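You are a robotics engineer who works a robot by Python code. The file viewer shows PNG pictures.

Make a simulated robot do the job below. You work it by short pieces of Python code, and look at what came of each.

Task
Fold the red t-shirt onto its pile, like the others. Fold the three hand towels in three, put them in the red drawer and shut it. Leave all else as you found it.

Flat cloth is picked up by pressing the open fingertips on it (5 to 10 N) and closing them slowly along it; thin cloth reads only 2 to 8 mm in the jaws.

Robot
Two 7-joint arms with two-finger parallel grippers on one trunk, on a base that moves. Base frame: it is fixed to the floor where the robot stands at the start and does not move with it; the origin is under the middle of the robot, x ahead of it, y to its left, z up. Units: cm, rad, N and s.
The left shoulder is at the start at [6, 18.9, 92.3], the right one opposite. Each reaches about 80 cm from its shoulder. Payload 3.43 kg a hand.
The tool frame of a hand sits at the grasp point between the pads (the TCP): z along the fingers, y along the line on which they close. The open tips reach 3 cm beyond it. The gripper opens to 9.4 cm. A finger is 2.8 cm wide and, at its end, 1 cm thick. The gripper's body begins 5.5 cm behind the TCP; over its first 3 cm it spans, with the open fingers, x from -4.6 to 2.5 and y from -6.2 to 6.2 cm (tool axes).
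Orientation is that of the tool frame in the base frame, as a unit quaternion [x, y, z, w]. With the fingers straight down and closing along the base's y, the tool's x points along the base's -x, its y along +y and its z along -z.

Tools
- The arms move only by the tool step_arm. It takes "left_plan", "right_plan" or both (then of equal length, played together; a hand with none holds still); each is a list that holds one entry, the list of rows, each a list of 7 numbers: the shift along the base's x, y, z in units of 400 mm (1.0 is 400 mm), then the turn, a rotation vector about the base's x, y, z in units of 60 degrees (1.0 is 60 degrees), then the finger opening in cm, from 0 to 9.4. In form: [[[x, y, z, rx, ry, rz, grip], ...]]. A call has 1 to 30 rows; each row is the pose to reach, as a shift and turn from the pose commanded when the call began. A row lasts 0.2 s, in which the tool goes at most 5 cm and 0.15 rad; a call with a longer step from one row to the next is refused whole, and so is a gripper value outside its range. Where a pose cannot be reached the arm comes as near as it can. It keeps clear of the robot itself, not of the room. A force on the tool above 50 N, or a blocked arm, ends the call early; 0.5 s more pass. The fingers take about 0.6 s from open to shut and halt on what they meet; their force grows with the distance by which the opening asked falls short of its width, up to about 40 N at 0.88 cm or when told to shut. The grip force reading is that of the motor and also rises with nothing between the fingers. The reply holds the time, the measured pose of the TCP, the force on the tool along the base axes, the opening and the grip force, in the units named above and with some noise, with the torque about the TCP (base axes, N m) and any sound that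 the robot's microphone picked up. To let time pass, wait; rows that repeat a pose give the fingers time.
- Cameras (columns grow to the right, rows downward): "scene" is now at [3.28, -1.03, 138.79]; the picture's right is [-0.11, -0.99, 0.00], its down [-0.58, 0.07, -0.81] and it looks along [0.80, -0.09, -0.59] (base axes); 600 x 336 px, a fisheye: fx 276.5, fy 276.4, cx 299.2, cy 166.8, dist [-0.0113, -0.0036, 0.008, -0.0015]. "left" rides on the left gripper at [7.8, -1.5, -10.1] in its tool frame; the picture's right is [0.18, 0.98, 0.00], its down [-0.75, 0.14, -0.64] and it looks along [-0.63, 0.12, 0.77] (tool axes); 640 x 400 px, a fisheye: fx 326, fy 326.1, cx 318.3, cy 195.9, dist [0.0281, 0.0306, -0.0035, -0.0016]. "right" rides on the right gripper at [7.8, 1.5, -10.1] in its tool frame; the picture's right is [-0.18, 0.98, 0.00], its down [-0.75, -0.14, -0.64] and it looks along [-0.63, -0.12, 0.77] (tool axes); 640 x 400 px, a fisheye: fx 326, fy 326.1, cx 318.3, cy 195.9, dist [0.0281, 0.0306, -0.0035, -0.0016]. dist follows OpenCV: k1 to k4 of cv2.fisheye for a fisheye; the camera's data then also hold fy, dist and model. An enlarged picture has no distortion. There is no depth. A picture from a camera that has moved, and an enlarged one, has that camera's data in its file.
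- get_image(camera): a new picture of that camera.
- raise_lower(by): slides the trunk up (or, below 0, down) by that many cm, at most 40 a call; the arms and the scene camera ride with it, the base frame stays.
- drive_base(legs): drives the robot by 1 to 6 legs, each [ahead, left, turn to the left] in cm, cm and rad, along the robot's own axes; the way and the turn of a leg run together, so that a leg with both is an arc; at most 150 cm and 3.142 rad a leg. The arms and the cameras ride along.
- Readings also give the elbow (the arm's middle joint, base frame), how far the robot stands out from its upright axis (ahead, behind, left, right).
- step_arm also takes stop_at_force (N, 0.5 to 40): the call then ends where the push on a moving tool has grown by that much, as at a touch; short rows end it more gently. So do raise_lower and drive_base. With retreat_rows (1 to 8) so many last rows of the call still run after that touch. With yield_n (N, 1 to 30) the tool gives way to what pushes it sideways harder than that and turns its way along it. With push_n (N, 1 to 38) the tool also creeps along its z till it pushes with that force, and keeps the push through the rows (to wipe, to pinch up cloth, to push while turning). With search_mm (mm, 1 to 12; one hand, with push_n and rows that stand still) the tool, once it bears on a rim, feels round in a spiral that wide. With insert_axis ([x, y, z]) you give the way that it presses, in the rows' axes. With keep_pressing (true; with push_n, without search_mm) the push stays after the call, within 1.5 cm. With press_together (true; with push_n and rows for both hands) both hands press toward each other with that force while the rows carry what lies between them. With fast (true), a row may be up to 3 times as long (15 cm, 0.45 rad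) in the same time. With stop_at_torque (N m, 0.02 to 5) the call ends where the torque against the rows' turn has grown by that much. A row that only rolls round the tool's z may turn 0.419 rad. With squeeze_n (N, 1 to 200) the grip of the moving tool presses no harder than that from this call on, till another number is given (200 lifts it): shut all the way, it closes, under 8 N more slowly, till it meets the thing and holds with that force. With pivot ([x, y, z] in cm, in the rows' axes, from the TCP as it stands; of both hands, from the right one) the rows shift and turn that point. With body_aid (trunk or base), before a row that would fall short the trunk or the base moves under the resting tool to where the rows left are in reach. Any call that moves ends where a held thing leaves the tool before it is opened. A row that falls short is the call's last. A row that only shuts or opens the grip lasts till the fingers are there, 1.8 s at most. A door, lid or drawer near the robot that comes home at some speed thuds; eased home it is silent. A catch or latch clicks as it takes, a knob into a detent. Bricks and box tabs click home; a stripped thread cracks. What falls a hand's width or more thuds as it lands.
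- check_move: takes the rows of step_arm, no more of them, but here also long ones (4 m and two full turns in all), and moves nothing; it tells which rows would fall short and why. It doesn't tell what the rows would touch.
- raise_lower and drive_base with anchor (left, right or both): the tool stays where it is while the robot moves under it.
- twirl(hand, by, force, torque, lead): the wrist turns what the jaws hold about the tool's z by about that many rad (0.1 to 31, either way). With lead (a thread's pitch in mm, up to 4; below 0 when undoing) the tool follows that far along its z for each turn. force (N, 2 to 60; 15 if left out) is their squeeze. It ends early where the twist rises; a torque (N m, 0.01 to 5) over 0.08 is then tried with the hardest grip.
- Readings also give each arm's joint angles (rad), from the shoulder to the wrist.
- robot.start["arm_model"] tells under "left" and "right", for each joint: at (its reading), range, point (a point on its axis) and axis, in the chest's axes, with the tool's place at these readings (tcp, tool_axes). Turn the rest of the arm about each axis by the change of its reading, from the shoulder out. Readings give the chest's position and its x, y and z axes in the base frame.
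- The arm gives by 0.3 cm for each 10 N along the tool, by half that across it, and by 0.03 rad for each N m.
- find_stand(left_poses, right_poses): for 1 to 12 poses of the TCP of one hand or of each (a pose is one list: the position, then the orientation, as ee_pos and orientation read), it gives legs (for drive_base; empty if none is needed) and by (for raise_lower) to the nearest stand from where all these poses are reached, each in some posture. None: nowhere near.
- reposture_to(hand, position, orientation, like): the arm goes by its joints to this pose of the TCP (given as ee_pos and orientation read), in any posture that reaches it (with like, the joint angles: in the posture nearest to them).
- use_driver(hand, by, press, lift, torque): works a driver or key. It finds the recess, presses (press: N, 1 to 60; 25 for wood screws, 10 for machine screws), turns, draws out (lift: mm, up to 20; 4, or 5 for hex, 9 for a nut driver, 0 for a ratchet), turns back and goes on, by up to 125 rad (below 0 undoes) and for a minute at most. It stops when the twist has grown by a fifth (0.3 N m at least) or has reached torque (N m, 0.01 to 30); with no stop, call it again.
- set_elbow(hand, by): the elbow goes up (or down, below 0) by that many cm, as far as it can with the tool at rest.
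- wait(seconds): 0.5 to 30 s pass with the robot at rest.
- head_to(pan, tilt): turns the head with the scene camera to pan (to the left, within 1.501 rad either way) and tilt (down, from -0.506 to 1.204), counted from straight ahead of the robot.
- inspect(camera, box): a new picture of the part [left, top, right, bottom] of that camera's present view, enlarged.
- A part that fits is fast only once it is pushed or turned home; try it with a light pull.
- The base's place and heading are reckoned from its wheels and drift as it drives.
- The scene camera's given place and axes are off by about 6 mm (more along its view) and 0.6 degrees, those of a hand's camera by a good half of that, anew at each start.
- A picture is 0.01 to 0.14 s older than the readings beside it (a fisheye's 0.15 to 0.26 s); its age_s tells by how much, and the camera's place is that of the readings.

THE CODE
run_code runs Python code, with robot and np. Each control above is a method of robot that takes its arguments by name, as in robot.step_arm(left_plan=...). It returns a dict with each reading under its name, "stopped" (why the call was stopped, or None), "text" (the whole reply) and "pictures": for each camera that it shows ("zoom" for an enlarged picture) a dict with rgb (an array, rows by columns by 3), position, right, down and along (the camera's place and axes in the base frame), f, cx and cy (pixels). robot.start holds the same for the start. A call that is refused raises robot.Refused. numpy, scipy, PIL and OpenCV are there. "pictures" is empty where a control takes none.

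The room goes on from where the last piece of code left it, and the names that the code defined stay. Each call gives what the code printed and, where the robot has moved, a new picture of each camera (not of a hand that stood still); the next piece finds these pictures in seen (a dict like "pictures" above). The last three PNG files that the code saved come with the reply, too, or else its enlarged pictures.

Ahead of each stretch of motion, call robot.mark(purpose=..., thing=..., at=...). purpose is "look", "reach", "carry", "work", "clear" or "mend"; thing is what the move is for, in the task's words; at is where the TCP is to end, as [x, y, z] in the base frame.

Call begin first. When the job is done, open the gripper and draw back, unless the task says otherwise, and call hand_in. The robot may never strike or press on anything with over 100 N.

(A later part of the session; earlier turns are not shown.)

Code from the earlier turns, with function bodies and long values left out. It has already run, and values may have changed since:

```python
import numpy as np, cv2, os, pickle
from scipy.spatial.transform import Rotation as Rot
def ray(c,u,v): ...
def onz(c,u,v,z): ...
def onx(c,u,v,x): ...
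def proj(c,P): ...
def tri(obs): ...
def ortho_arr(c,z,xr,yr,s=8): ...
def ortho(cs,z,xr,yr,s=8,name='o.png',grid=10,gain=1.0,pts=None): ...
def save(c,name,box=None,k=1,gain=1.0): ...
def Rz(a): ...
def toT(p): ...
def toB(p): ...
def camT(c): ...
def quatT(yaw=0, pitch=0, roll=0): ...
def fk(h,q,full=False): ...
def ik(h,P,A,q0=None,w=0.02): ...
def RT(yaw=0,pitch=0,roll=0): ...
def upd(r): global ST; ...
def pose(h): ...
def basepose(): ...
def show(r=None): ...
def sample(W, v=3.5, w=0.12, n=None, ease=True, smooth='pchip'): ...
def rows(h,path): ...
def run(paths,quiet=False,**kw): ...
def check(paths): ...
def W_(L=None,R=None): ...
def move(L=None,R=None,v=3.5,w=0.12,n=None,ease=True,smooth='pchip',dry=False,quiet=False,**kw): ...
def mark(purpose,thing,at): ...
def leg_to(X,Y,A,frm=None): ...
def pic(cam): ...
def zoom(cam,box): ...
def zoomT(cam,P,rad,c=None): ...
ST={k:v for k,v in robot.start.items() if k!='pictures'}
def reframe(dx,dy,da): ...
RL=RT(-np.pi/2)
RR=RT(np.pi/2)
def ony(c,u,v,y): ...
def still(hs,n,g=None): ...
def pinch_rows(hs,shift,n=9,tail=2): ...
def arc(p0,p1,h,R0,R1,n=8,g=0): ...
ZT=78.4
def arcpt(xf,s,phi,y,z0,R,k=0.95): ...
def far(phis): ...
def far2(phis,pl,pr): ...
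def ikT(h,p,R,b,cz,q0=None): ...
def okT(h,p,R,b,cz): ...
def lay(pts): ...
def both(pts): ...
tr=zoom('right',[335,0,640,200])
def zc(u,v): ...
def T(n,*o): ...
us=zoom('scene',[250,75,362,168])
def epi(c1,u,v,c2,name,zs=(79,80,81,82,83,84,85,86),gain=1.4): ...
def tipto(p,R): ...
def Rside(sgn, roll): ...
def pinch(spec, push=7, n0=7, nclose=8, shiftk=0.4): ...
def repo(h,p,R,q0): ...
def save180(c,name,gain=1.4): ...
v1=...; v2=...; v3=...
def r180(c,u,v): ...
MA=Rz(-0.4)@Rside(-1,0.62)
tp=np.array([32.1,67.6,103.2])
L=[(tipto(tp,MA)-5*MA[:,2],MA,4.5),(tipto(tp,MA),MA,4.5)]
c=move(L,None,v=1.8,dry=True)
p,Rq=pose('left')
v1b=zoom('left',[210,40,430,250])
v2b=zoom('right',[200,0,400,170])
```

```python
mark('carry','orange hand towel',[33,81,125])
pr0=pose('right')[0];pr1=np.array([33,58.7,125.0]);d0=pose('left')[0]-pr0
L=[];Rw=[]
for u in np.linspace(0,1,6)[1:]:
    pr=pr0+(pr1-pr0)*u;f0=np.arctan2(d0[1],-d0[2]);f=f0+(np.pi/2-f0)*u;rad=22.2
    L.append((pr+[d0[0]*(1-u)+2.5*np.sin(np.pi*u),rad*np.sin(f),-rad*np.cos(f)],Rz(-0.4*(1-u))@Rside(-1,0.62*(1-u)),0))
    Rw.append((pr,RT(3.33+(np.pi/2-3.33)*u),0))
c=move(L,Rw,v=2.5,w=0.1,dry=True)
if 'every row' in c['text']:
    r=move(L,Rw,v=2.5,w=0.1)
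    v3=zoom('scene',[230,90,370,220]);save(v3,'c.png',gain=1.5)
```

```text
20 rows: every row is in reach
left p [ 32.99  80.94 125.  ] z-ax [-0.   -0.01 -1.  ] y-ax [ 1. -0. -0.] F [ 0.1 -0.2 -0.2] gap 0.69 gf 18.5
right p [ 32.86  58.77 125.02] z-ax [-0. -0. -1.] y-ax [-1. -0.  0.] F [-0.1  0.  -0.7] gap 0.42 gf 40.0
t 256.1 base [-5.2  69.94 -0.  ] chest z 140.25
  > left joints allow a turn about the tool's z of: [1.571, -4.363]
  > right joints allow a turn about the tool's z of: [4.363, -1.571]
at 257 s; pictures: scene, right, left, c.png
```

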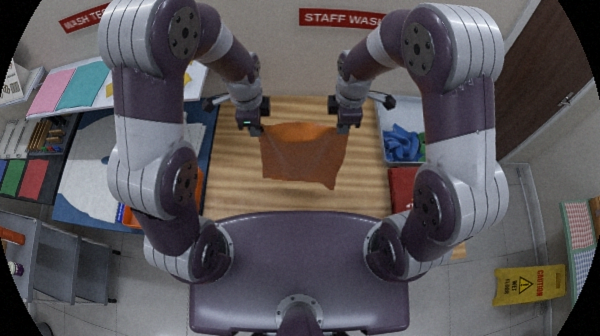

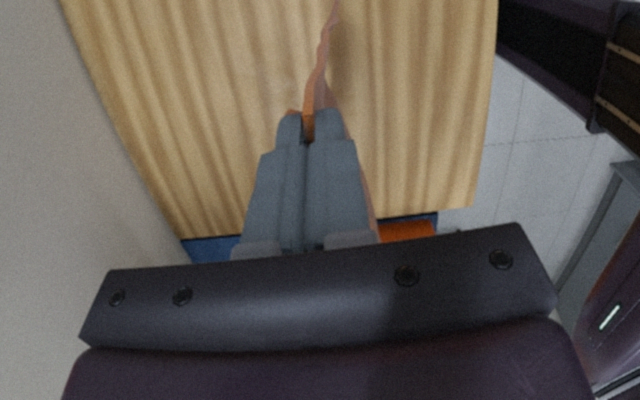

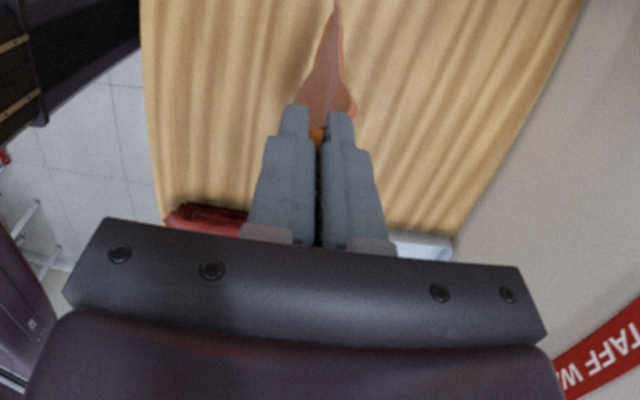

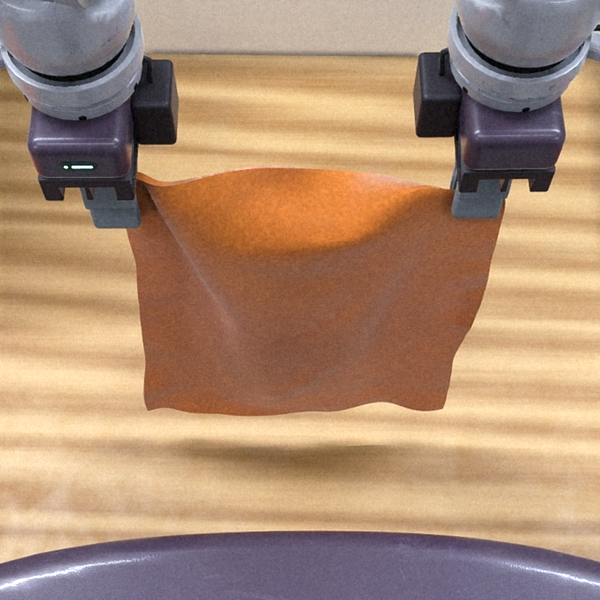

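```python
for n,(u,v) in dict(TL=(137,173),TR=(505,200),BL=(148,410),BR=(442,408),mid=(290,168),ltip=(115,226),rtip=(478,216)).items(): print(n,onx(v3,u,v,33))
print(proj(v3,[[32.0,80.94,122],[32.0,58.77,122]]))
```

```text
TL [ 33.    79.72 125.06]
TR [ 33.    57.01 121.97]
BL [33.   83.84 85.31]
BR [33.   56.69 85.78]
mid [ 33.    70.49 125.6 ]
ltip [ 33.    81.97 118.78]
rtip [ 33.    58.42 120.02]
[[122.9  213.65]
 [478.06 213.43]]
at 257 s; pictures: none, as the robot has not moved
```

```python
def tw(pts,yc,half,g=0,dzr=-0.25):
    L=[];R=[]
    for q in pts:
        x,z,pt=q[:3];gg=q[3] if len(q)>3 else g
        A=RT(-np.pi/2,pt);B=RT(np.pi/2,pt)
        L.append((tipto([x,yc+half,z],A),A,gg));R.append((tipto([x,yc-half,z+dzr],B),B,gg))
    return L,R
mark('carry','orange hand towel',[9,102,91])
r=upd(robot.drive_base(legs=[leg_to(-15,89,0)]))
r=upd(robot.raise_lower(by=-4)); show(r)
YC=89;HF=11.9
L,R=tw([(37,118,0.25)],YC,HF)
L2,R2=tw([(34,116.5,0.22),(24,106,0.1),(14.5,96,0),(9,89.5,0)],YC,HF)
c=move(L+L2,R+R2,v=2.5,dry=True)
```

```text
left p [ 23.15 100.11 121.05] z-ax [ 0.   -0.01 -1.  ] y-ax [ 1. -0.  0.] F [ 0.4 -0.2 -0.3] gap 0.67 gf 18.6
right p [ 23.05  77.94 121.06] z-ax [-0. -0. -1.] y-ax [-1. -0.  0.] F [ 0.3  0.2 -0.3] gap 0.42 gf 39.8
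t 261.1 base [-14.2   89.43   0.  ] chest z 136.3
24 rows: every row is in reach
at 262 s; pictures: scene, right, left
```

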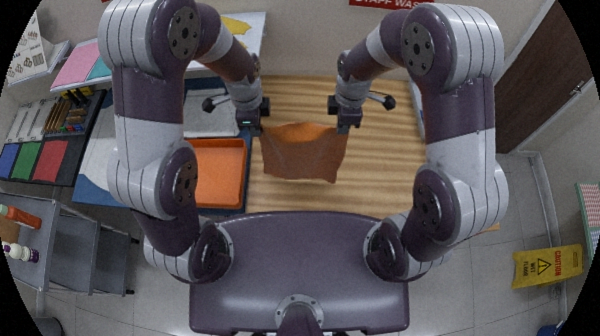

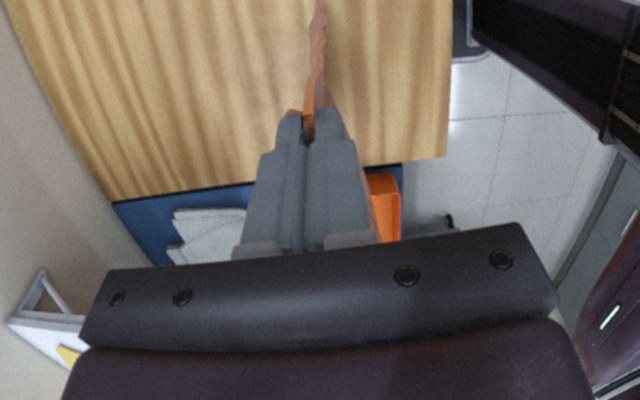

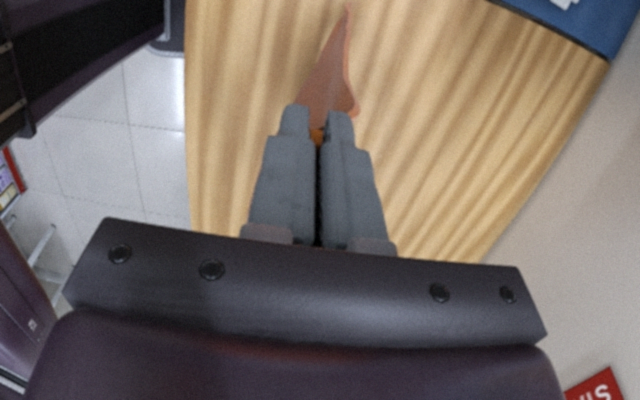

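```python
print(onz(camT(seen['scene']),251,150,ZT),onz(camT(seen['left']),186,100,ZT))
r=move(L+L2,R+R2,v=2.5)
v3=zoom('scene',[230,110,370,220]);ortho(v3,78.8,(-2,45),(65,112),s=16,name='a.png',gain=1.3,grid=5)
```

```text
[ 38.04 109.17  78.4 ] [ 1.96 82.14 78.4 ]
left p [  9.06 100.9   92.44] z-ax [ 0.  0. -1.] y-ax [ 1. -0.  0.] F [ 0.1 -0.4 -0.2] gap 0.67 gf 18.2
right p [ 9.03 77.05 92.2 ] z-ax [ 0.  0. -1.] y-ax [-1. -0. -0.] F [ 0.2  0.2 -0.3] gap 0.42 gf 40.2
t 270.3 base [-14.2   89.43   0.  ] chest z 136.17
  > left joints allow a turn about the tool's z of: [1.92, -4.189]
  > right joints allow a turn about the tool's z of: [4.189, -1.745]
at 271 s; pictures: scene, right, left, a.png
```

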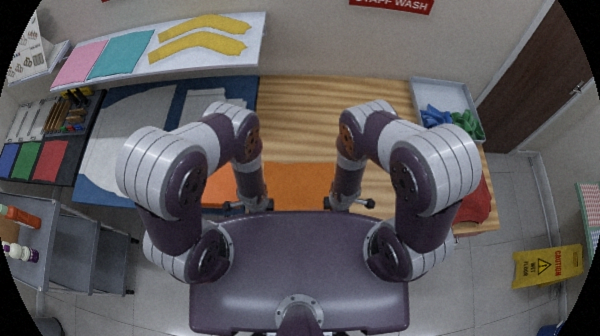

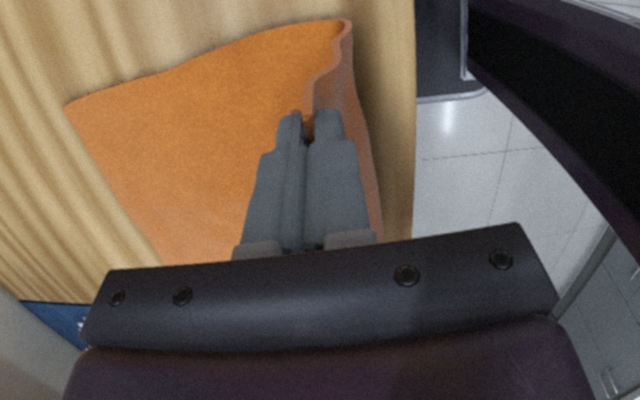

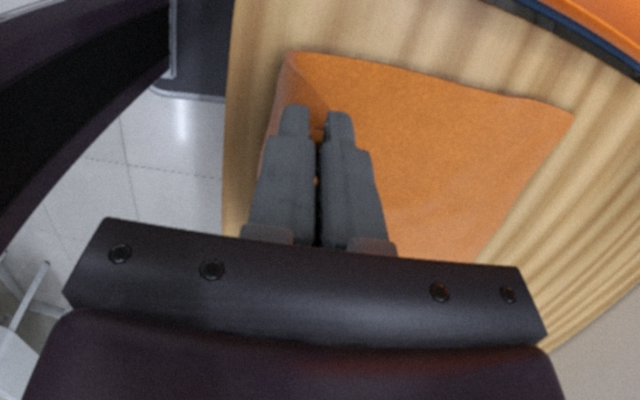

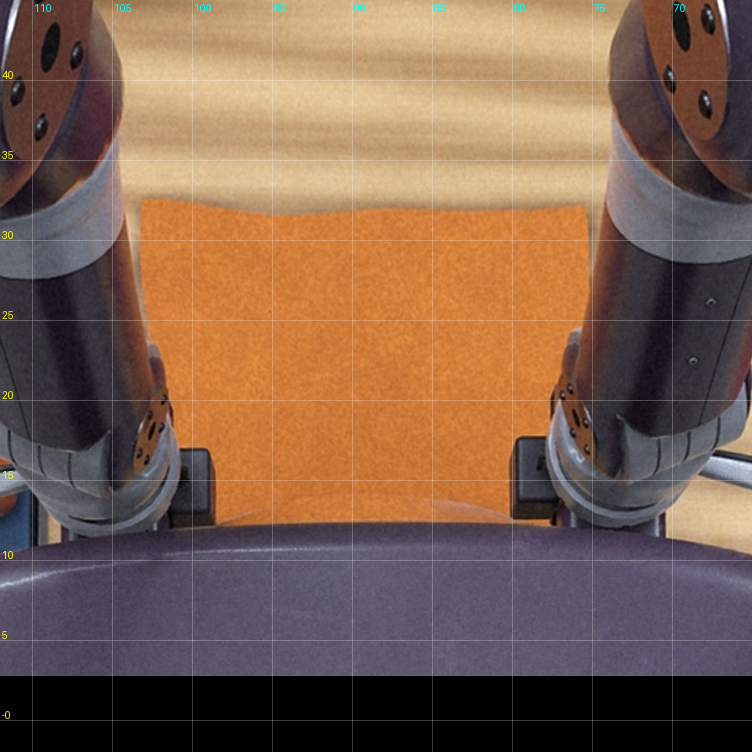

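```python
C={k:camT(v) for k,v in seen.items()}
print('far L',onz(C['left'],574,116,78.8),'far R',onz(C['right'],64,104,78.8))
print('bend L',onz(C['left'],289,54,80),'bend R',onz(C['right'],350,25,80))
print(ST['left_joint angles'],ST['right_joint angles'])
```

```text
far L [ 33.21 103.25  78.8 ] far R [31.78 73.65 78.8 ]
bend L [  6.66 102.38  80.  ] bend R [ 6.19 73.6  80.  ]
[-0.387, 0.449, 1.59, 1.251, 0.0, -0.15, -1.185] [-0.365, 0.457, 1.595, 1.243, -0.012, -0.157, -1.197]
at 271 s; pictures: none, as the robot has not moved
```

```python
mark('work','orange hand towel',[15,101,83.5])
L,R=tw([(10.3,86,-0.12),(12.6,82.6,-0.3),(14.0,80.6,-0.42)],YC,HF+0.2)
c=move(L,R,v=1.8,dry=True)
if 'every row' in c['text']:
    r=move(L,R,v=1.8)
    print(ST['left_joint angles'],ST['right_joint angles'])
```

```text
9 rows: left hand would fall short: row 6 (row 6: the arm can't take that pose from this posture; short by 0.4 cm and 0.017 rad; another posture of the arm reaches the last pose; with body_aid the robot looks for a place from which the rows are in reach)
right hand would fall short: row 6, 9 (row 6: the arm can't take that pose from this posture; short by 0.5 cm and 0.017 rad; another posture of the arm reaches the last pose; with body_aid the robot looks for a place from which the rows are in reach)
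at 271 s; pictures: scene
```

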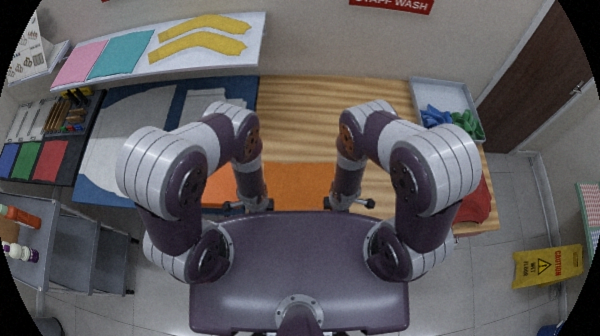

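```python
r=upd(robot.raise_lower(by=-17,anchor='both')); show(r)
print(ST['left_joint angles'],ST['right_joint angles'])
L,R=tw([(10.3,86,-0.12),(12.6,82.6,-0.3),(14.0,80.6,-0.42)],YC,HF+0.2)
c=move(L,R,v=1.8,dry=True)
if 'every row' in c['text']:
    r=move(L,R,v=1.8)
    print(ST['left_joint angles'],ST['right_joint angles'])
```

```text
left p [  9.03 100.89  92.57] z-ax [ 0. -0. -1.] y-ax [ 1. -0.  0.] F [ 0.2 -0.1 -0.2] gap 0.67 gf 18.3
right p [ 9.04 77.1  92.31] z-ax [ 0.  0. -1.] y-ax [-1. -0. -0.] F [ 0.3  0.1 -0.3] gap 0.42 gf 40.1
t 273.0 base [-14.2   89.43   0.  ] chest z 136.01
  > right hand out of reach, approached as far as the arm can: row 1
[-0.389, 0.417, 1.616, 1.241, -0.002, -0.136, -1.182] [-0.365, 0.433, 1.613, 1.237, -0.016, -0.145, -1.192]
9 rows: left hand would fall short: row 6 (row 6: the arm can't take that pose from this posture; short by 0.4 cm and 0.017 rad; another posture of the arm reaches the last pose; with body_aid the robot looks for a place from which the rows are in reach)
right hand would fall short: row 6, 9 (row 6: the arm can't take that pose from this posture; short by 0.4 cm and 0.017 rad; another posture of the arm reaches the last pose; with body_aid the robot looks for a place from which the rows are in reach)
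at 273 s; pictures: scene
```

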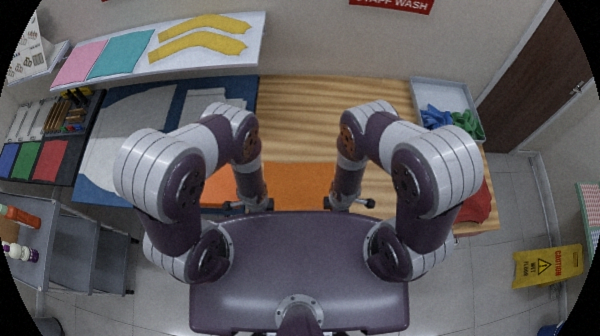

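```python
def inplane(h,p,R0,pt):
    b=basepose();sh=np.array([b[0],b[1],0])+Rz(b[2])@np.array([5.94,18.88 if h=='left' else -18.88,0])
    az=np.arctan2(p[1]-sh[1],p[0]-sh[0])
    return Rot.from_rotvec(-pt*np.array([-np.sin(az),np.cos(az),0])).as_matrix()@R0
def twi(pts,yc,half,g=0,dzr=-0.25):
    L=[];R=[]
    for q in pts:
        x,z,pt=q[:3];gg=q[3] if len(q)>3 else g
        pl=[x,yc+half,z];pr=[x,yc-half,z+dzr];A=inplane('left',pl,RL,pt);B=inplane('right',pr,RR,pt)
        L.append((tipto(pl,A),A,gg));R.append((tipto(pr,B),B,gg))
    return L,R
L,R=twi([(10.3,86,-0.14),(12.6,82.6,-0.32),(14.0,80.6,-0.45)],YC,HF+0.2)
c=move(L,R,v=1.8,dry=True)
if 'every row' in c['text']:
    r=move(L,R,v=1.8)
    print(ST['left_joint angles'],ST['right_joint angles'])
```

```text
9 rows: every row is in reach
left p [ 15.21 100.66  83.32] z-ax [-0.41  0.13 -0.9 ] y-ax [ 0.91  0.03 -0.41] F [-0.2 -1.1 -1.8] gap 0.67 gf 18.5
right p [15.25 77.23 83.12] z-ax [-0.42 -0.12 -0.9 ] y-ax [-0.91  0.03  0.42] F [ 0.4 -0.1  0.6] gap 0.42 gf 40.0
t 275.2 base [-14.2   89.43   0.  ] chest z 135.93
  > left joints allow a turn about the tool's z of: [1.745, -4.189]
  > right joints allow a turn about the tool's z of: [4.189, -1.571]
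[-0.307, 1.271, 1.002, 0.674, -0.005, 0.641, -1.258] [-0.281, 1.29, 0.965, 0.703, 0.003, 0.632, -1.293]
at 275 s; pictures: scene, right, left
```

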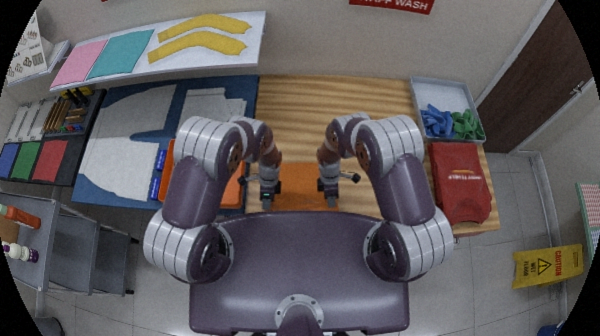

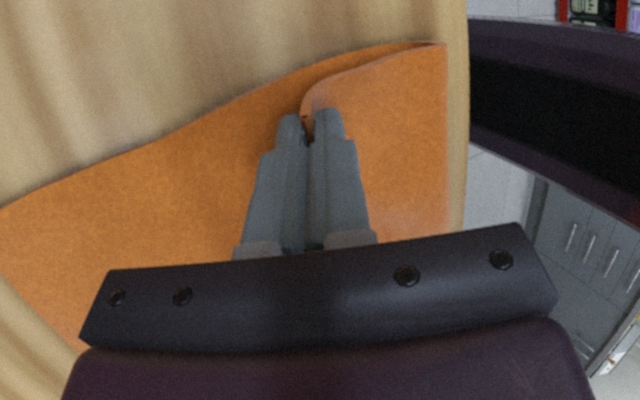

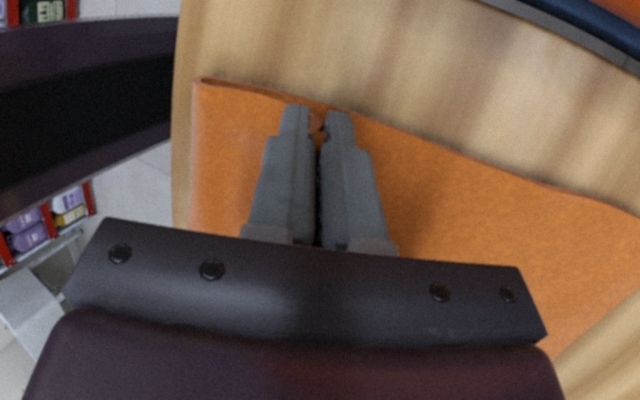

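```python
C={k:camT(v) for k,v in seen.items()}
print('fold L',onz(C['left'],195,80,79.2),'fold R',onz(C['right'],446,45,79.2))
mark('clear','orange hand towel',[20,101,90])
L,R=twi([(15.2,80.9,-0.45,3),(18.5,82.6,-0.35,4),(21,87,-0.15,5.6)],YC,HF+0.2)
c=move(L,R,v=1.8,dry=True)
if 'every row' in c['text']:
    r=move(L,R,v=1.8)
```

```text
fold L [  4.95 101.9   79.2 ] fold R [ 4.61 74.05 79.2 ]
8 rows: every row is in reach
left p [ 21.51 101.06  89.91] z-ax [-0.15  0.03 -0.99] y-ax [ 0.99  0.01 -0.15] F [ 0.1 -0.8 -0.4] gap 5.48 gf 0.0
right p [21.55 76.97 89.61] z-ax [-0.15 -0.03 -0.99] y-ax [-0.99  0.    0.15] F [ 0.3  0.  -0.4] gap 5.71 gf 0.0
t 277.8 base [-14.2   89.43   0.  ] chest z 135.93
  > left joints allow a turn about the tool's z of: [1.571, -4.189]
  > right joints allow a turn about the tool's z of: [4.363, -1.571]
at 278 s; pictures: scene, right, left
```

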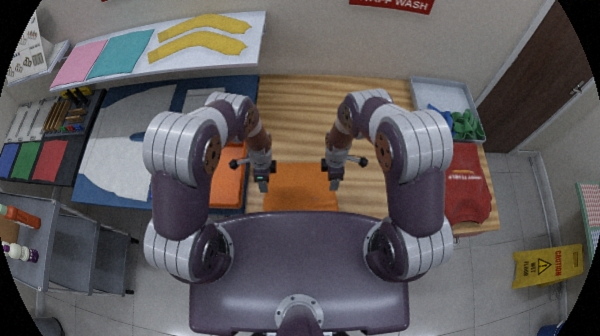

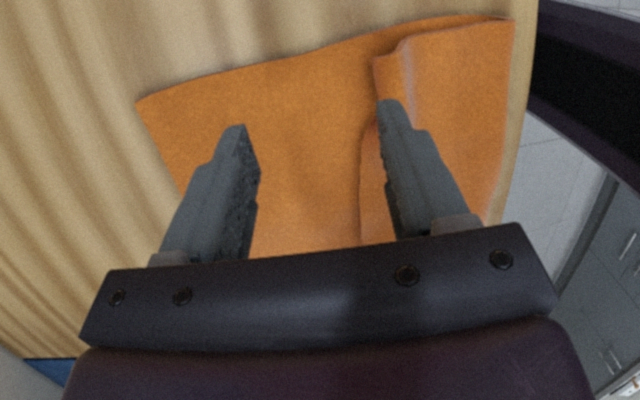

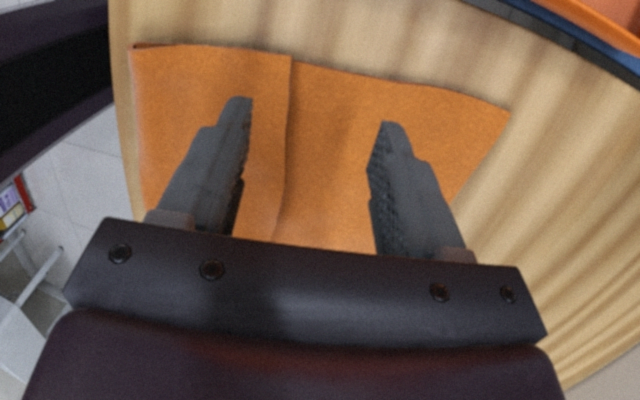

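```python
C={k:camT(v) for k,v in seen.items()}
print('L fold',onz(C['left'],131,47,79.2),'A edge',onz(C['left'],292,56,79.3),'far',onz(C['left'],511,113,78.8))
print('R fold',onz(C['right'],515,20,79.2),'A edge',onz(C['right'],373,56,79.6),'far',onz(C['right'],135,103,78.8))
mark('reach','orange hand towel',[30,101.3,82])
L=[([28,101.3,96],RL,5.6),([35.5,101.3,102.5],RL,5.6)];R=[([28,76,96],RR,5.6),([35.5,76,102.5],RR,5.6)]
r=move(L,R,quiet=True)
r=upd(robot.drive_base(legs=[leg_to(-20,89,0)]))
r=upd(robot.raise_lower(by=-16.5)); show(r)
```

```text
L fold [  5.1  102.04  79.2 ] A edge [ 17.79 103.17  79.3 ] far [ 33.58 103.41  78.8 ]
R fold [ 4.6  73.92 79.2 ] A edge [16.06 75.12 79.6 ] far [32.32 74.19 78.8 ]
left p [ 29.62 100.65  86.1 ] z-ax [ 0.  0. -1.] y-ax [ 1. -0.  0.] F [0.5 0.2 0.2] gap 5.48 gf 0.1
right p [29.53 75.49 86.11] z-ax [-0.  0. -1.] y-ax [-1.  0.  0.] F [0.3 0.4 0.1] gap 5.71 gf 0.1
t 283.9 base [-20.67  89.    -0.01] chest z 119.64
at 284 s; pictures: scene, right, left
```

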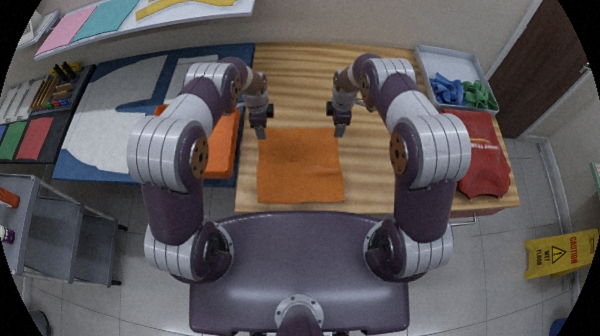

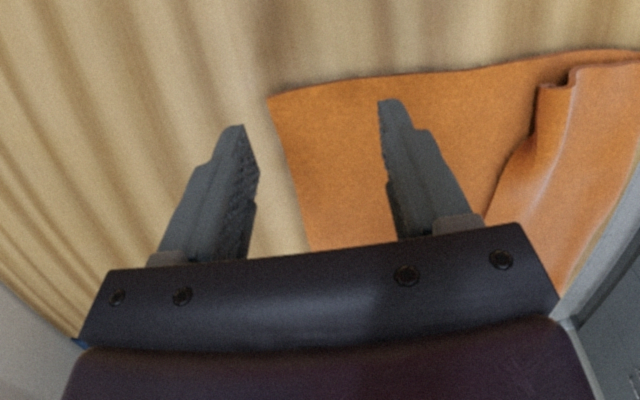

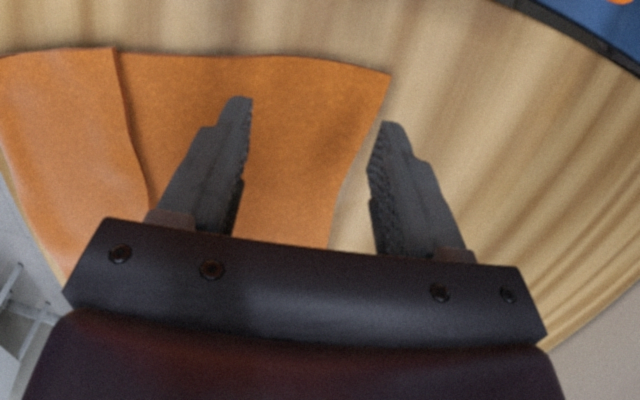

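```python
C={k:camT(v) for k,v in seen.items()}
print('L far',onz(C['left'],390,74,79.0),onz(C['left'],365,145,78.9),'A',onz(C['left'],116,47,79.4))
print('R far',onz(C['right'],267,98,79.0),onz(C['right'],290,180,78.9),'A',onz(C['right'],538,85,79.8))
v3=zoom('scene',[240,110,360,215]);ortho(v3,79,(-2,42),(67,111),s=16,name='a.png',gain=1.3,grid=5)
```

```text
L far [ 33.09 103.64  79.  ] [32.9  98.84 78.9 ] A [ 17.62 103.33  79.4 ]
R far [32.16 74.2  79.  ] [32.26 80.2  78.9 ] A [16.25 75.25 79.8 ]
at 284 s; pictures: a.png
```

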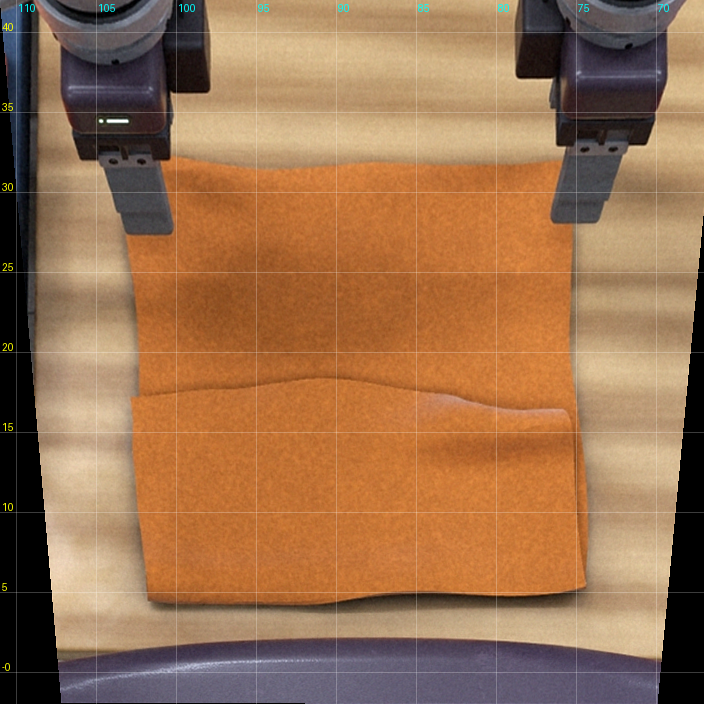

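```python
r=move([([29.9,101.6,82.5],RL,5.2)],[([29.1,76.1,82.2],RR,5.2)],v=2.2,quiet=True)
r=pinch({'left':[-1,0,0],'right':[-1,0,0]},push=8,nclose=11,shiftk=0.2)
u6=zoom('right',[235,40,395,190]);save(u6,'a.png',gain=1.4)
u6=zoom('left',[235,40,395,190]);save(u6,'b.png',gain=1.4)
```

```text
left p [ 29.05 101.65  81.52] z-ax [ 0. -0. -1.] y-ax [ 1. -0.  0.] F [ 2.2 -1.2  7.9] gap 0.63 gf 9.1
right p [28.37 76.19 81.18] z-ax [ 0.01  0.   -1.  ] y-ax [-1.   -0.   -0.01] F [ 2.  -1.1  8.2] gap 0.63 gf 7.2
t 300.6 base [-20.66  89.01  -0.01] chest z 119.65
  > left joints allow a turn about the tool's z of: [1.571, -4.363]
  > right joints allow a turn about the tool's z of: [4.363, -1.571]
at 301 s; pictures: scene, right, left, a.png, b.png
```

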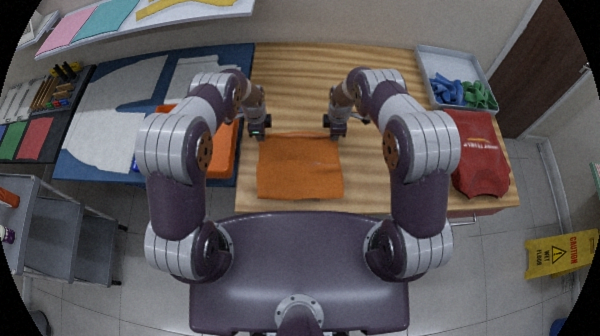

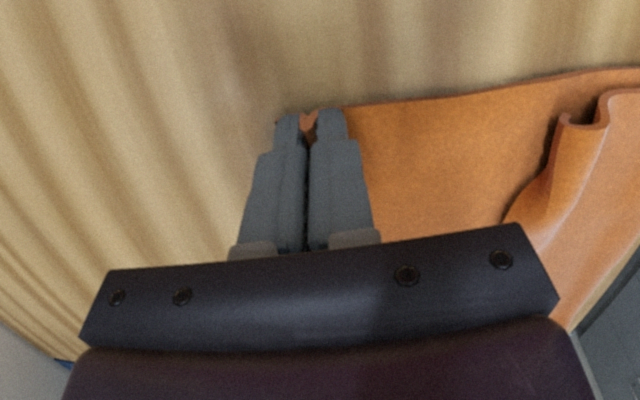

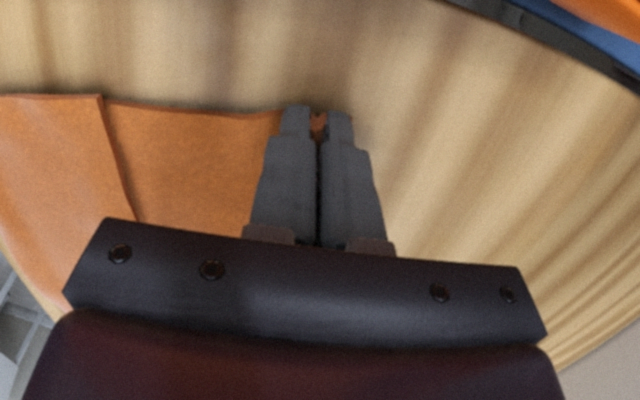

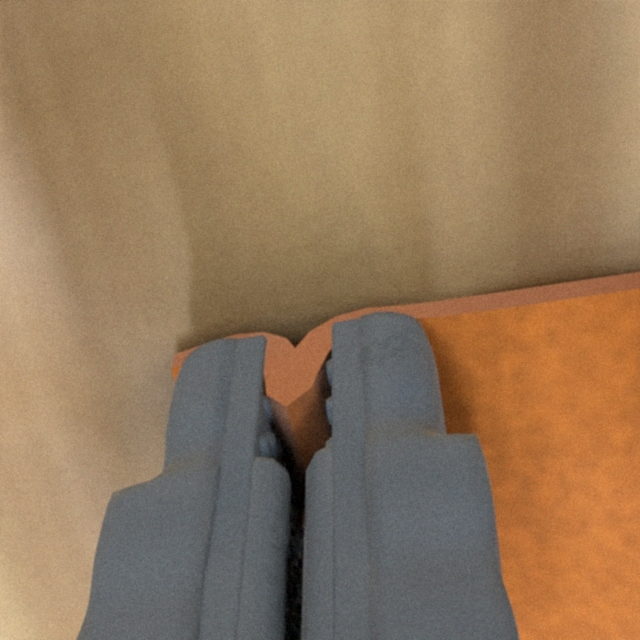

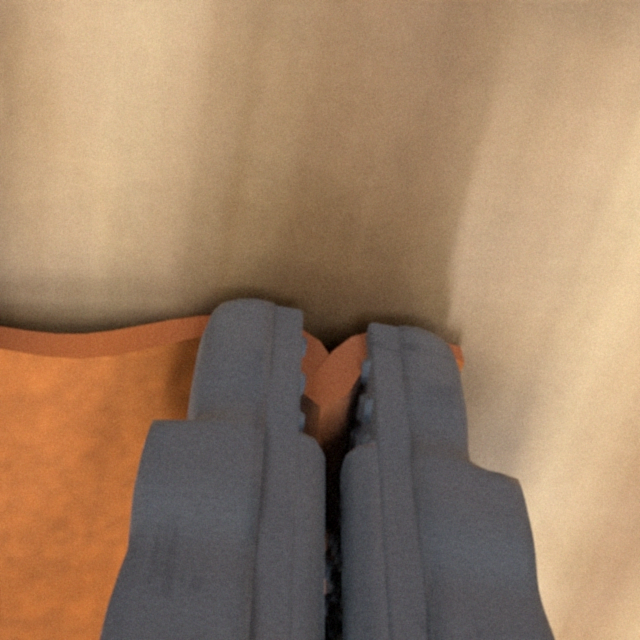

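```python
mark('work','orange hand towel',[11.5,101.3,84])
YC=88.75;HF=12.7
L,R=twi([(27.5,81,0.03),(24.8,84.8,0.12),(20.3,87,0.22),(15.8,84.6,0.34),(12.6,81.4,0.45)],YC,HF,dzr=-0.3)
c=move(L,R,v=2,dry=True)
if 'every row' in c['text']:
    r=move(L,R,v=2)
    v3=zoom('scene',[240,110,360,215]);ortho(v3,79.6,(-2,42),(67,111),s=16,name='a.png',gain=1.3,grid=5)
```

```text
14 rows: every row is in reach
left p [ 11.12 101.78  83.77] z-ax [ 0.42 -0.1  -0.9 ] y-ax [0.91 0.03 0.41] F [0.4 1.6 1.1] gap 0.57 gf 6.2
right p [10.95 75.76 83.49] z-ax [ 0.42  0.09 -0.9 ] y-ax [-0.91  0.02 -0.42] F [-0.2  0.5 -0.1] gap 0.59 gf 5.3
t 303.8 base [-20.67  89.    -0.01] chest z 119.83
  > left joints allow a turn about the tool's z of: [1.571, -4.363]
  > right joints allow a turn about the tool's z of: [4.363, -1.571]
at 304 s; pictures: scene, right, left, a.png
```

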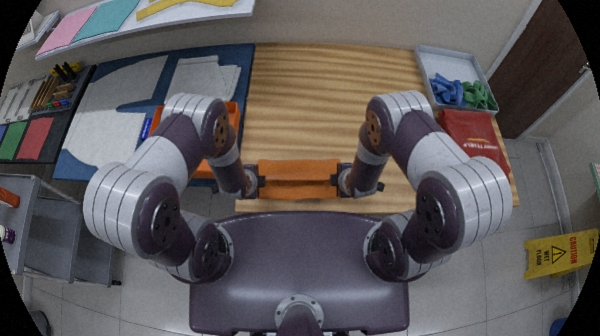

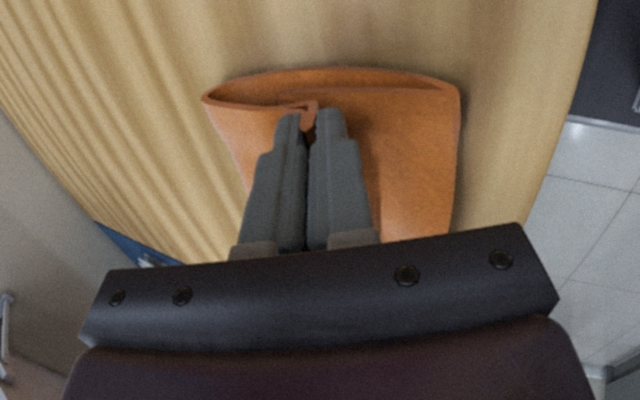

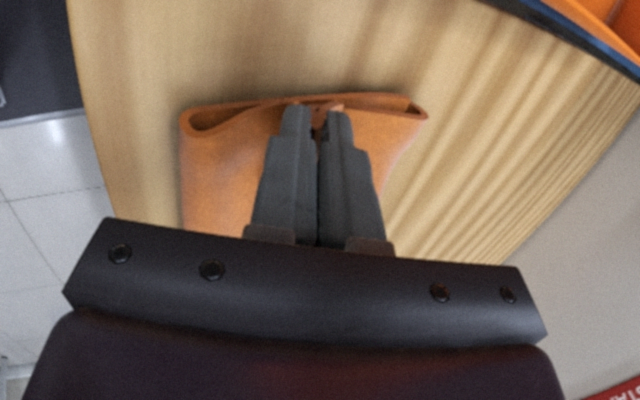

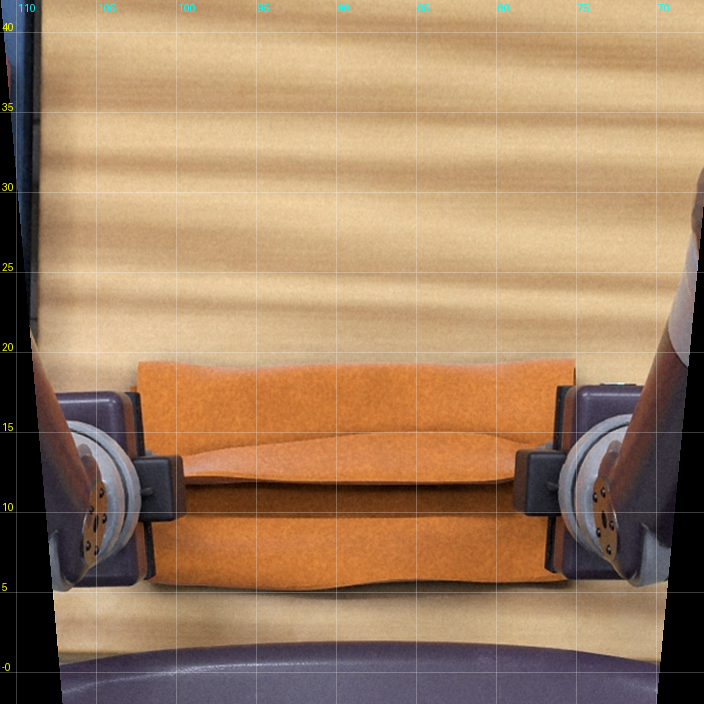

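```python
mark('clear','orange hand towel',[5,101.3,90])
L,R=twi([(11.2,81.5,0.35,2.8),(8.6,81.8,0.22,3.2),(5.5,83,0.1,3.4),(6,88,0,4)],YC,HF,dzr=-0.3)
c=move(L,R,v=1.6,dry=True)
if 'every row' in c['text']:
    r=move(L,R,v=1.6)
    v3=zoom('scene',[240,130,360,215]);ortho(v3,79.6,(-2,32),(67,111),s=16,name='a.png',gain=1.3,grid=5)
```

```text
10 rows: every row is in reach
left p [  5.99 101.48  91.  ] z-ax [ 0.  0. -1.] y-ax [ 1.   -0.01  0.  ] F [ 0.2  0.3 -0.2] gap 3.99 gf 0.0
right p [ 6.08 76.09 90.68] z-ax [-0.   -0.01 -1.  ] y-ax [-1.  0.  0.] F [ 0.   0.1 -0.4] gap 3.99 gf 0.0
t 306.7 base [-20.67  89.    -0.01] chest z 120.19
  > left joints allow a turn about the tool's z of: [4.538, -1.047]
  > right joints allow a turn about the tool's z of: [6.283, -4.538]
at 307 s; pictures: scene, right, left, a.png
```

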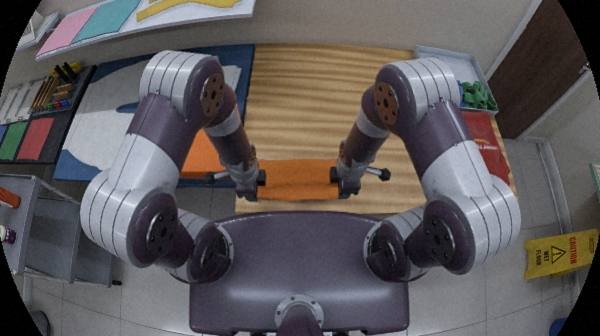

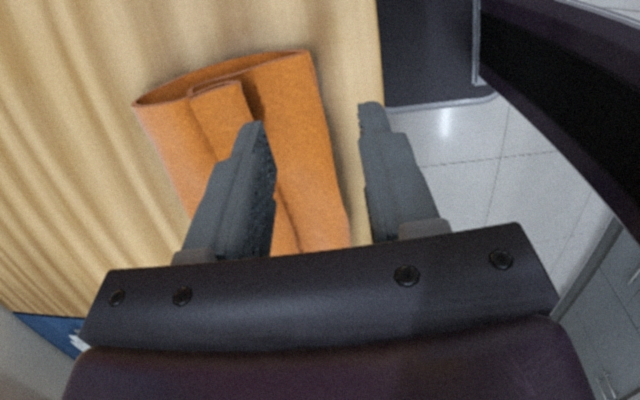

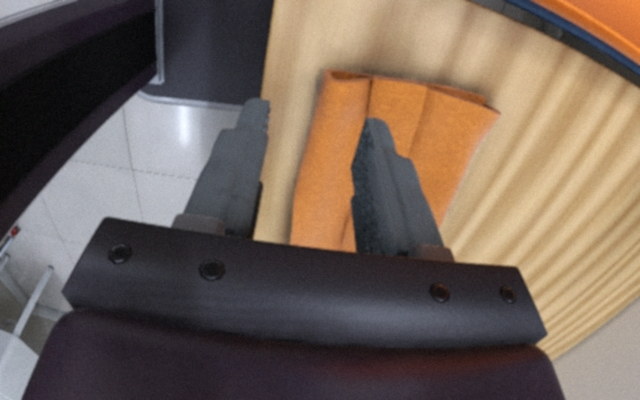

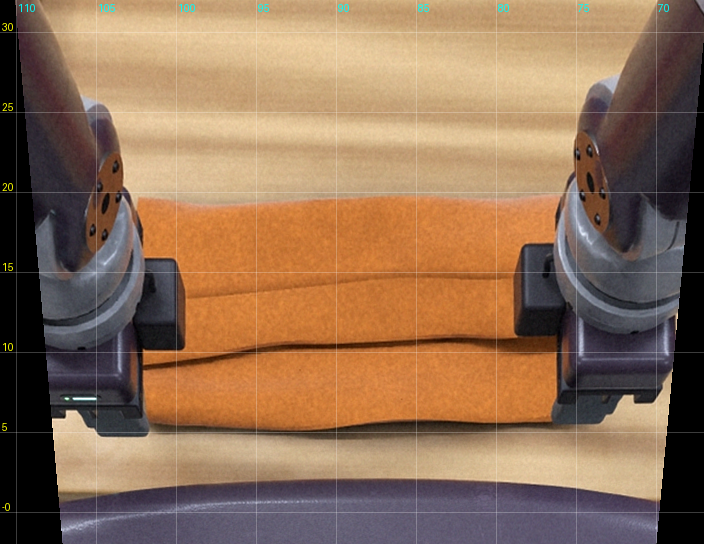

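```python
mark('reach','green hand towel',[50,8,96])
L=[([14,101,96],RL,4),([27,100,99],RL,4)];R=[([14,76.5,96],RR,4),([27,77,99],RR,4)]
r=move(L,R,quiet=True)
r=upd(robot.drive_base(legs=[leg_to(0,16,0)])); show(r)
print(ST['left_joint angles'],ST['right_joint angles'])
```

```text
left p [48.08 27.02 98.99] z-ax [ 0.  0. -1.] y-ax [1. 0. 0.] F [0.2 0.  0.1] gap 3.99 gf 0.0
right p [48.13  4.   98.91] z-ax [ 0.    0.01 -1.  ] y-ax [-1.  0. -0.] F [ 0.2 -0.4 -0.2] gap 3.99 gf 0.1
t 312.8 base [ 0.65 16.26  0.  ] chest z 120.21
[-0.18, 0.405, 0.726, 1.328, 0.002, 0.677, -1.388] [-0.169, 0.356, 0.831, 1.243, 0.012, 0.707, -1.412]
at 313 s; pictures: scene, right, left
```

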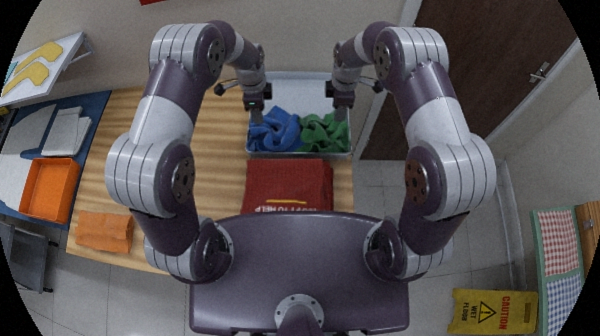

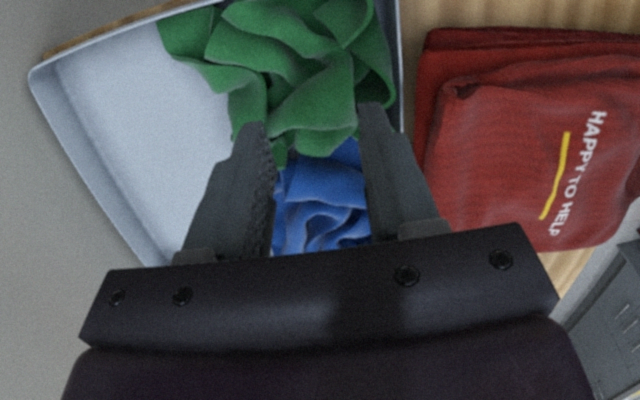

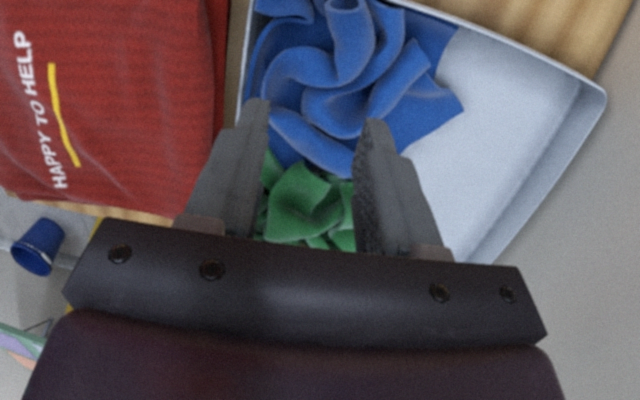

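```python
g1=zoom('scene',[292,100,355,160]);save(g1,'a.png',gain=1.7)
g2=zoom('right',[150,0,410,180]);save(g2,'b.png',gain=1.7)
g3=zoom('scene',[243,100,306,160]);save(g3,'c.png',gain=1.7)
```

```text
at 313 s; pictures: a.png, b.png, c.png
```

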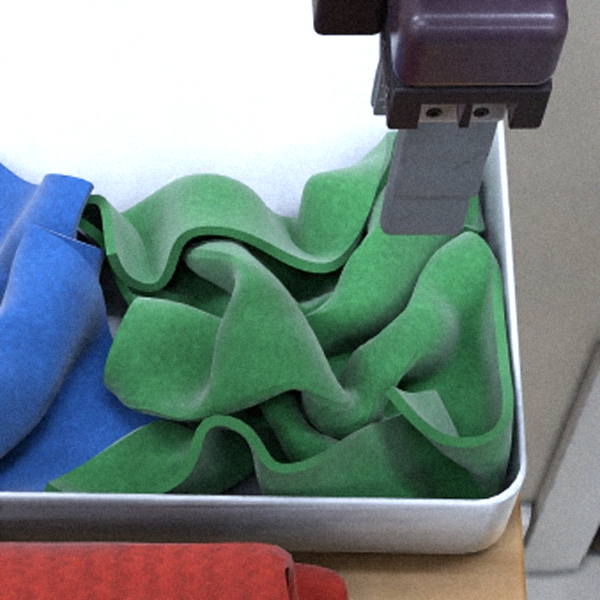

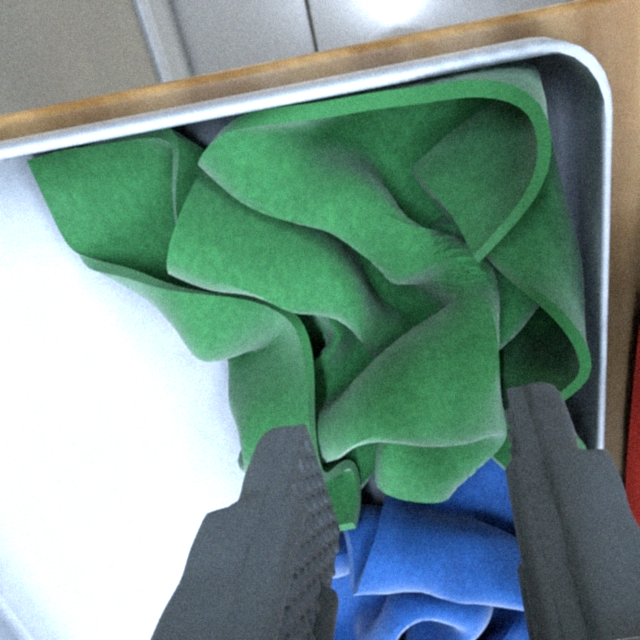

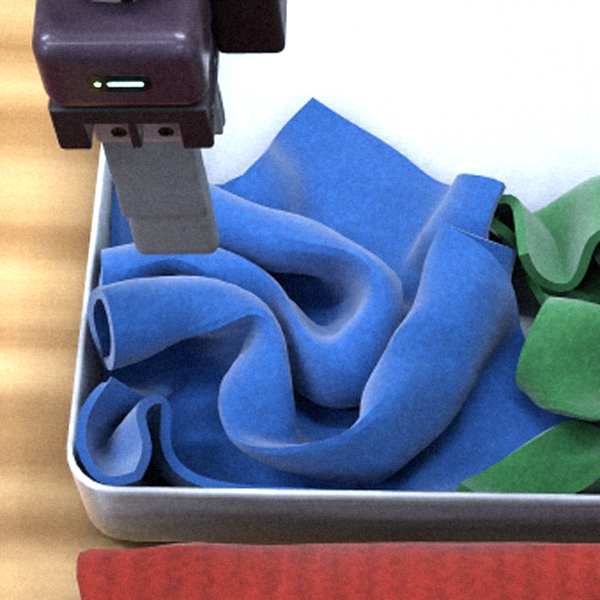

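```python
T('G1',(g1,390,391),(g2,478,260));T('G1 tr',(g2,478,260),(tr,97,440))
T('bend',(g1,462,442),(g2,545,150))
T('down pt',(g1,437,391),(g2,415,175))
T('G1 ur',(g2,478,260),(us,478,447))
epi(g2,478,260,g1,'a.png',zs=(80,82,84,86,88))
epi(g2,545,150,g1,'b.png',zs=(80,82,84,86,88))
epi(g2,478,260,tr,'c.png',zs=(80,82,84,86,88))
```

```text
G1 [46.03  3.51 82.78] [0.33, 0.33]
G1 tr [45.69  3.4  82.  ] [0.14, 0.14]
bend [43.47  0.64 83.14] [0.47, 0.47]
down pt [47.88  1.   79.52] [0.35, 0.35]
G1 ur [46.2   3.69 82.88] [0.59, 0.59]
at 313 s; pictures: a.png, b.png, c.png
```

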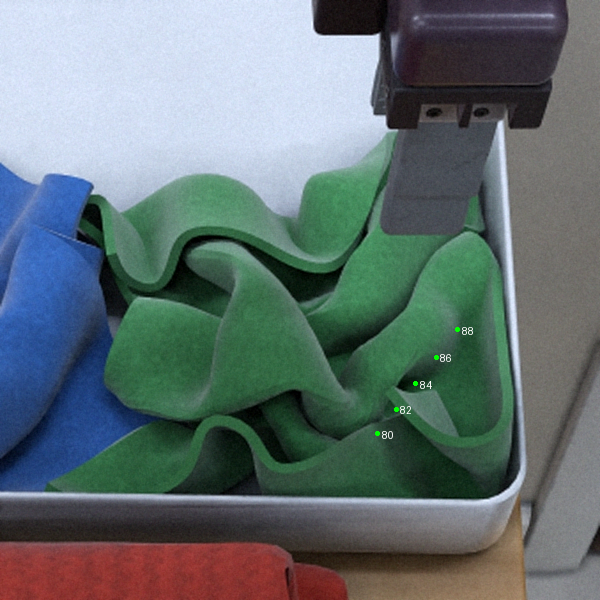

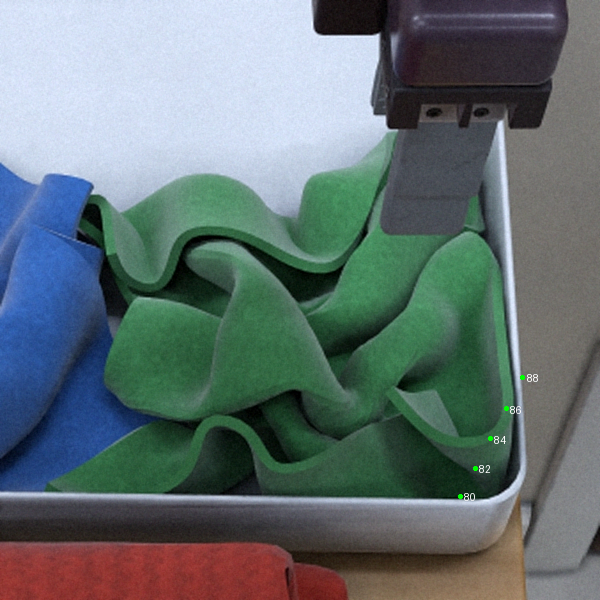

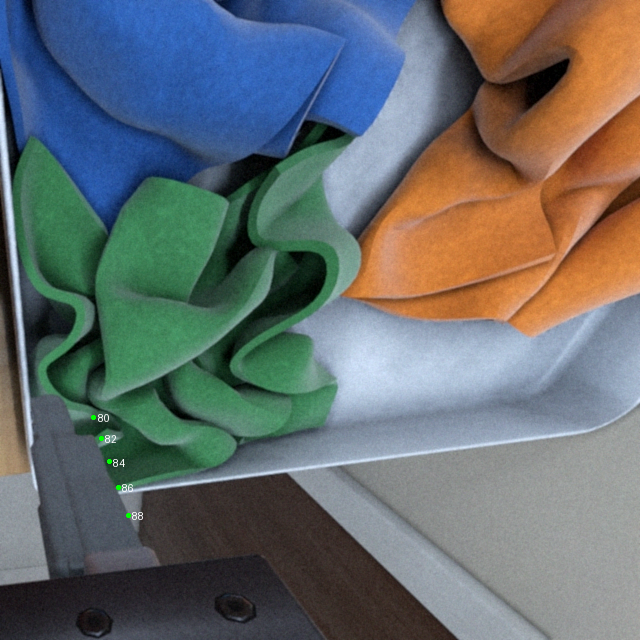

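```python
T('rim corner',(g2,592,62),(g1,515,483))
for z in (83.5,84.5): print(z,[onz(g2,u,v,z) for u,v in [(604,150),(597,400),(200,120),(450,68)]],[onz(g1,u,v,z) for u,v in [(300,497),(512,300)]])
RG=RT(0.96,0.06)
mark('reach','green hand towel',[45.9,2,83.4])
Rw=[(tipto([45.7,2.2,87.5],RG),RG,3.4)]
L=[([44,36,102],RL,4)]
c=move(L,Rw,dry=True)
if 'every row' in c['text']:
    r=move(L,Rw)
    g4=zoom('right',[200,0,420,200]);save(g4,'a.png',gain=1.6)
```

```text
rim corner [41.82 -1.38 82.9 ] [0.43, 0.43]
83.5 [array([41.45,  0.51, 83.5 ]), array([41.83,  9.16, 83.5 ]), array([53.88, -2.65, 83.5 ]), array([45.98, -2.47, 83.5 ])] [array([41.06,  7.69, 83.5 ]), array([50.12, -1.38, 83.5 ])]
84.5 [array([41.65,  0.34, 84.5 ]), array([42.02,  8.65, 84.5 ]), array([53.59, -2.7 , 84.5 ]), array([46.  , -2.53, 84.5 ])] [array([40.56,  7.79, 84.5 ]), array([49.5 , -1.16, 84.5 ])]
8 rows: every row is in reach
left p [ 43.94  36.24 102.03] z-ax [ 0. -0. -1.] y-ax [1. 0. 0.] F [ 0.3 -0.1  0.1] gap 3.99 gf 0.1
right p [45.43  2.43 90.53] z-ax [ 0.06 -0.   -1.  ] y-ax [-0.82  0.57 -0.05] F [0.4 0.  0. ] gap 3.38 gf 0.0
t 314.9 base [ 0.63 16.3   0.  ] chest z 120.2
  > left joints allow a turn about the tool's z of: [1.396, -4.538]
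  > right joints allow a turn about the tool's z of: [3.84, -2.094]
at 315 s; pictures: scene, right, left, a.png
```

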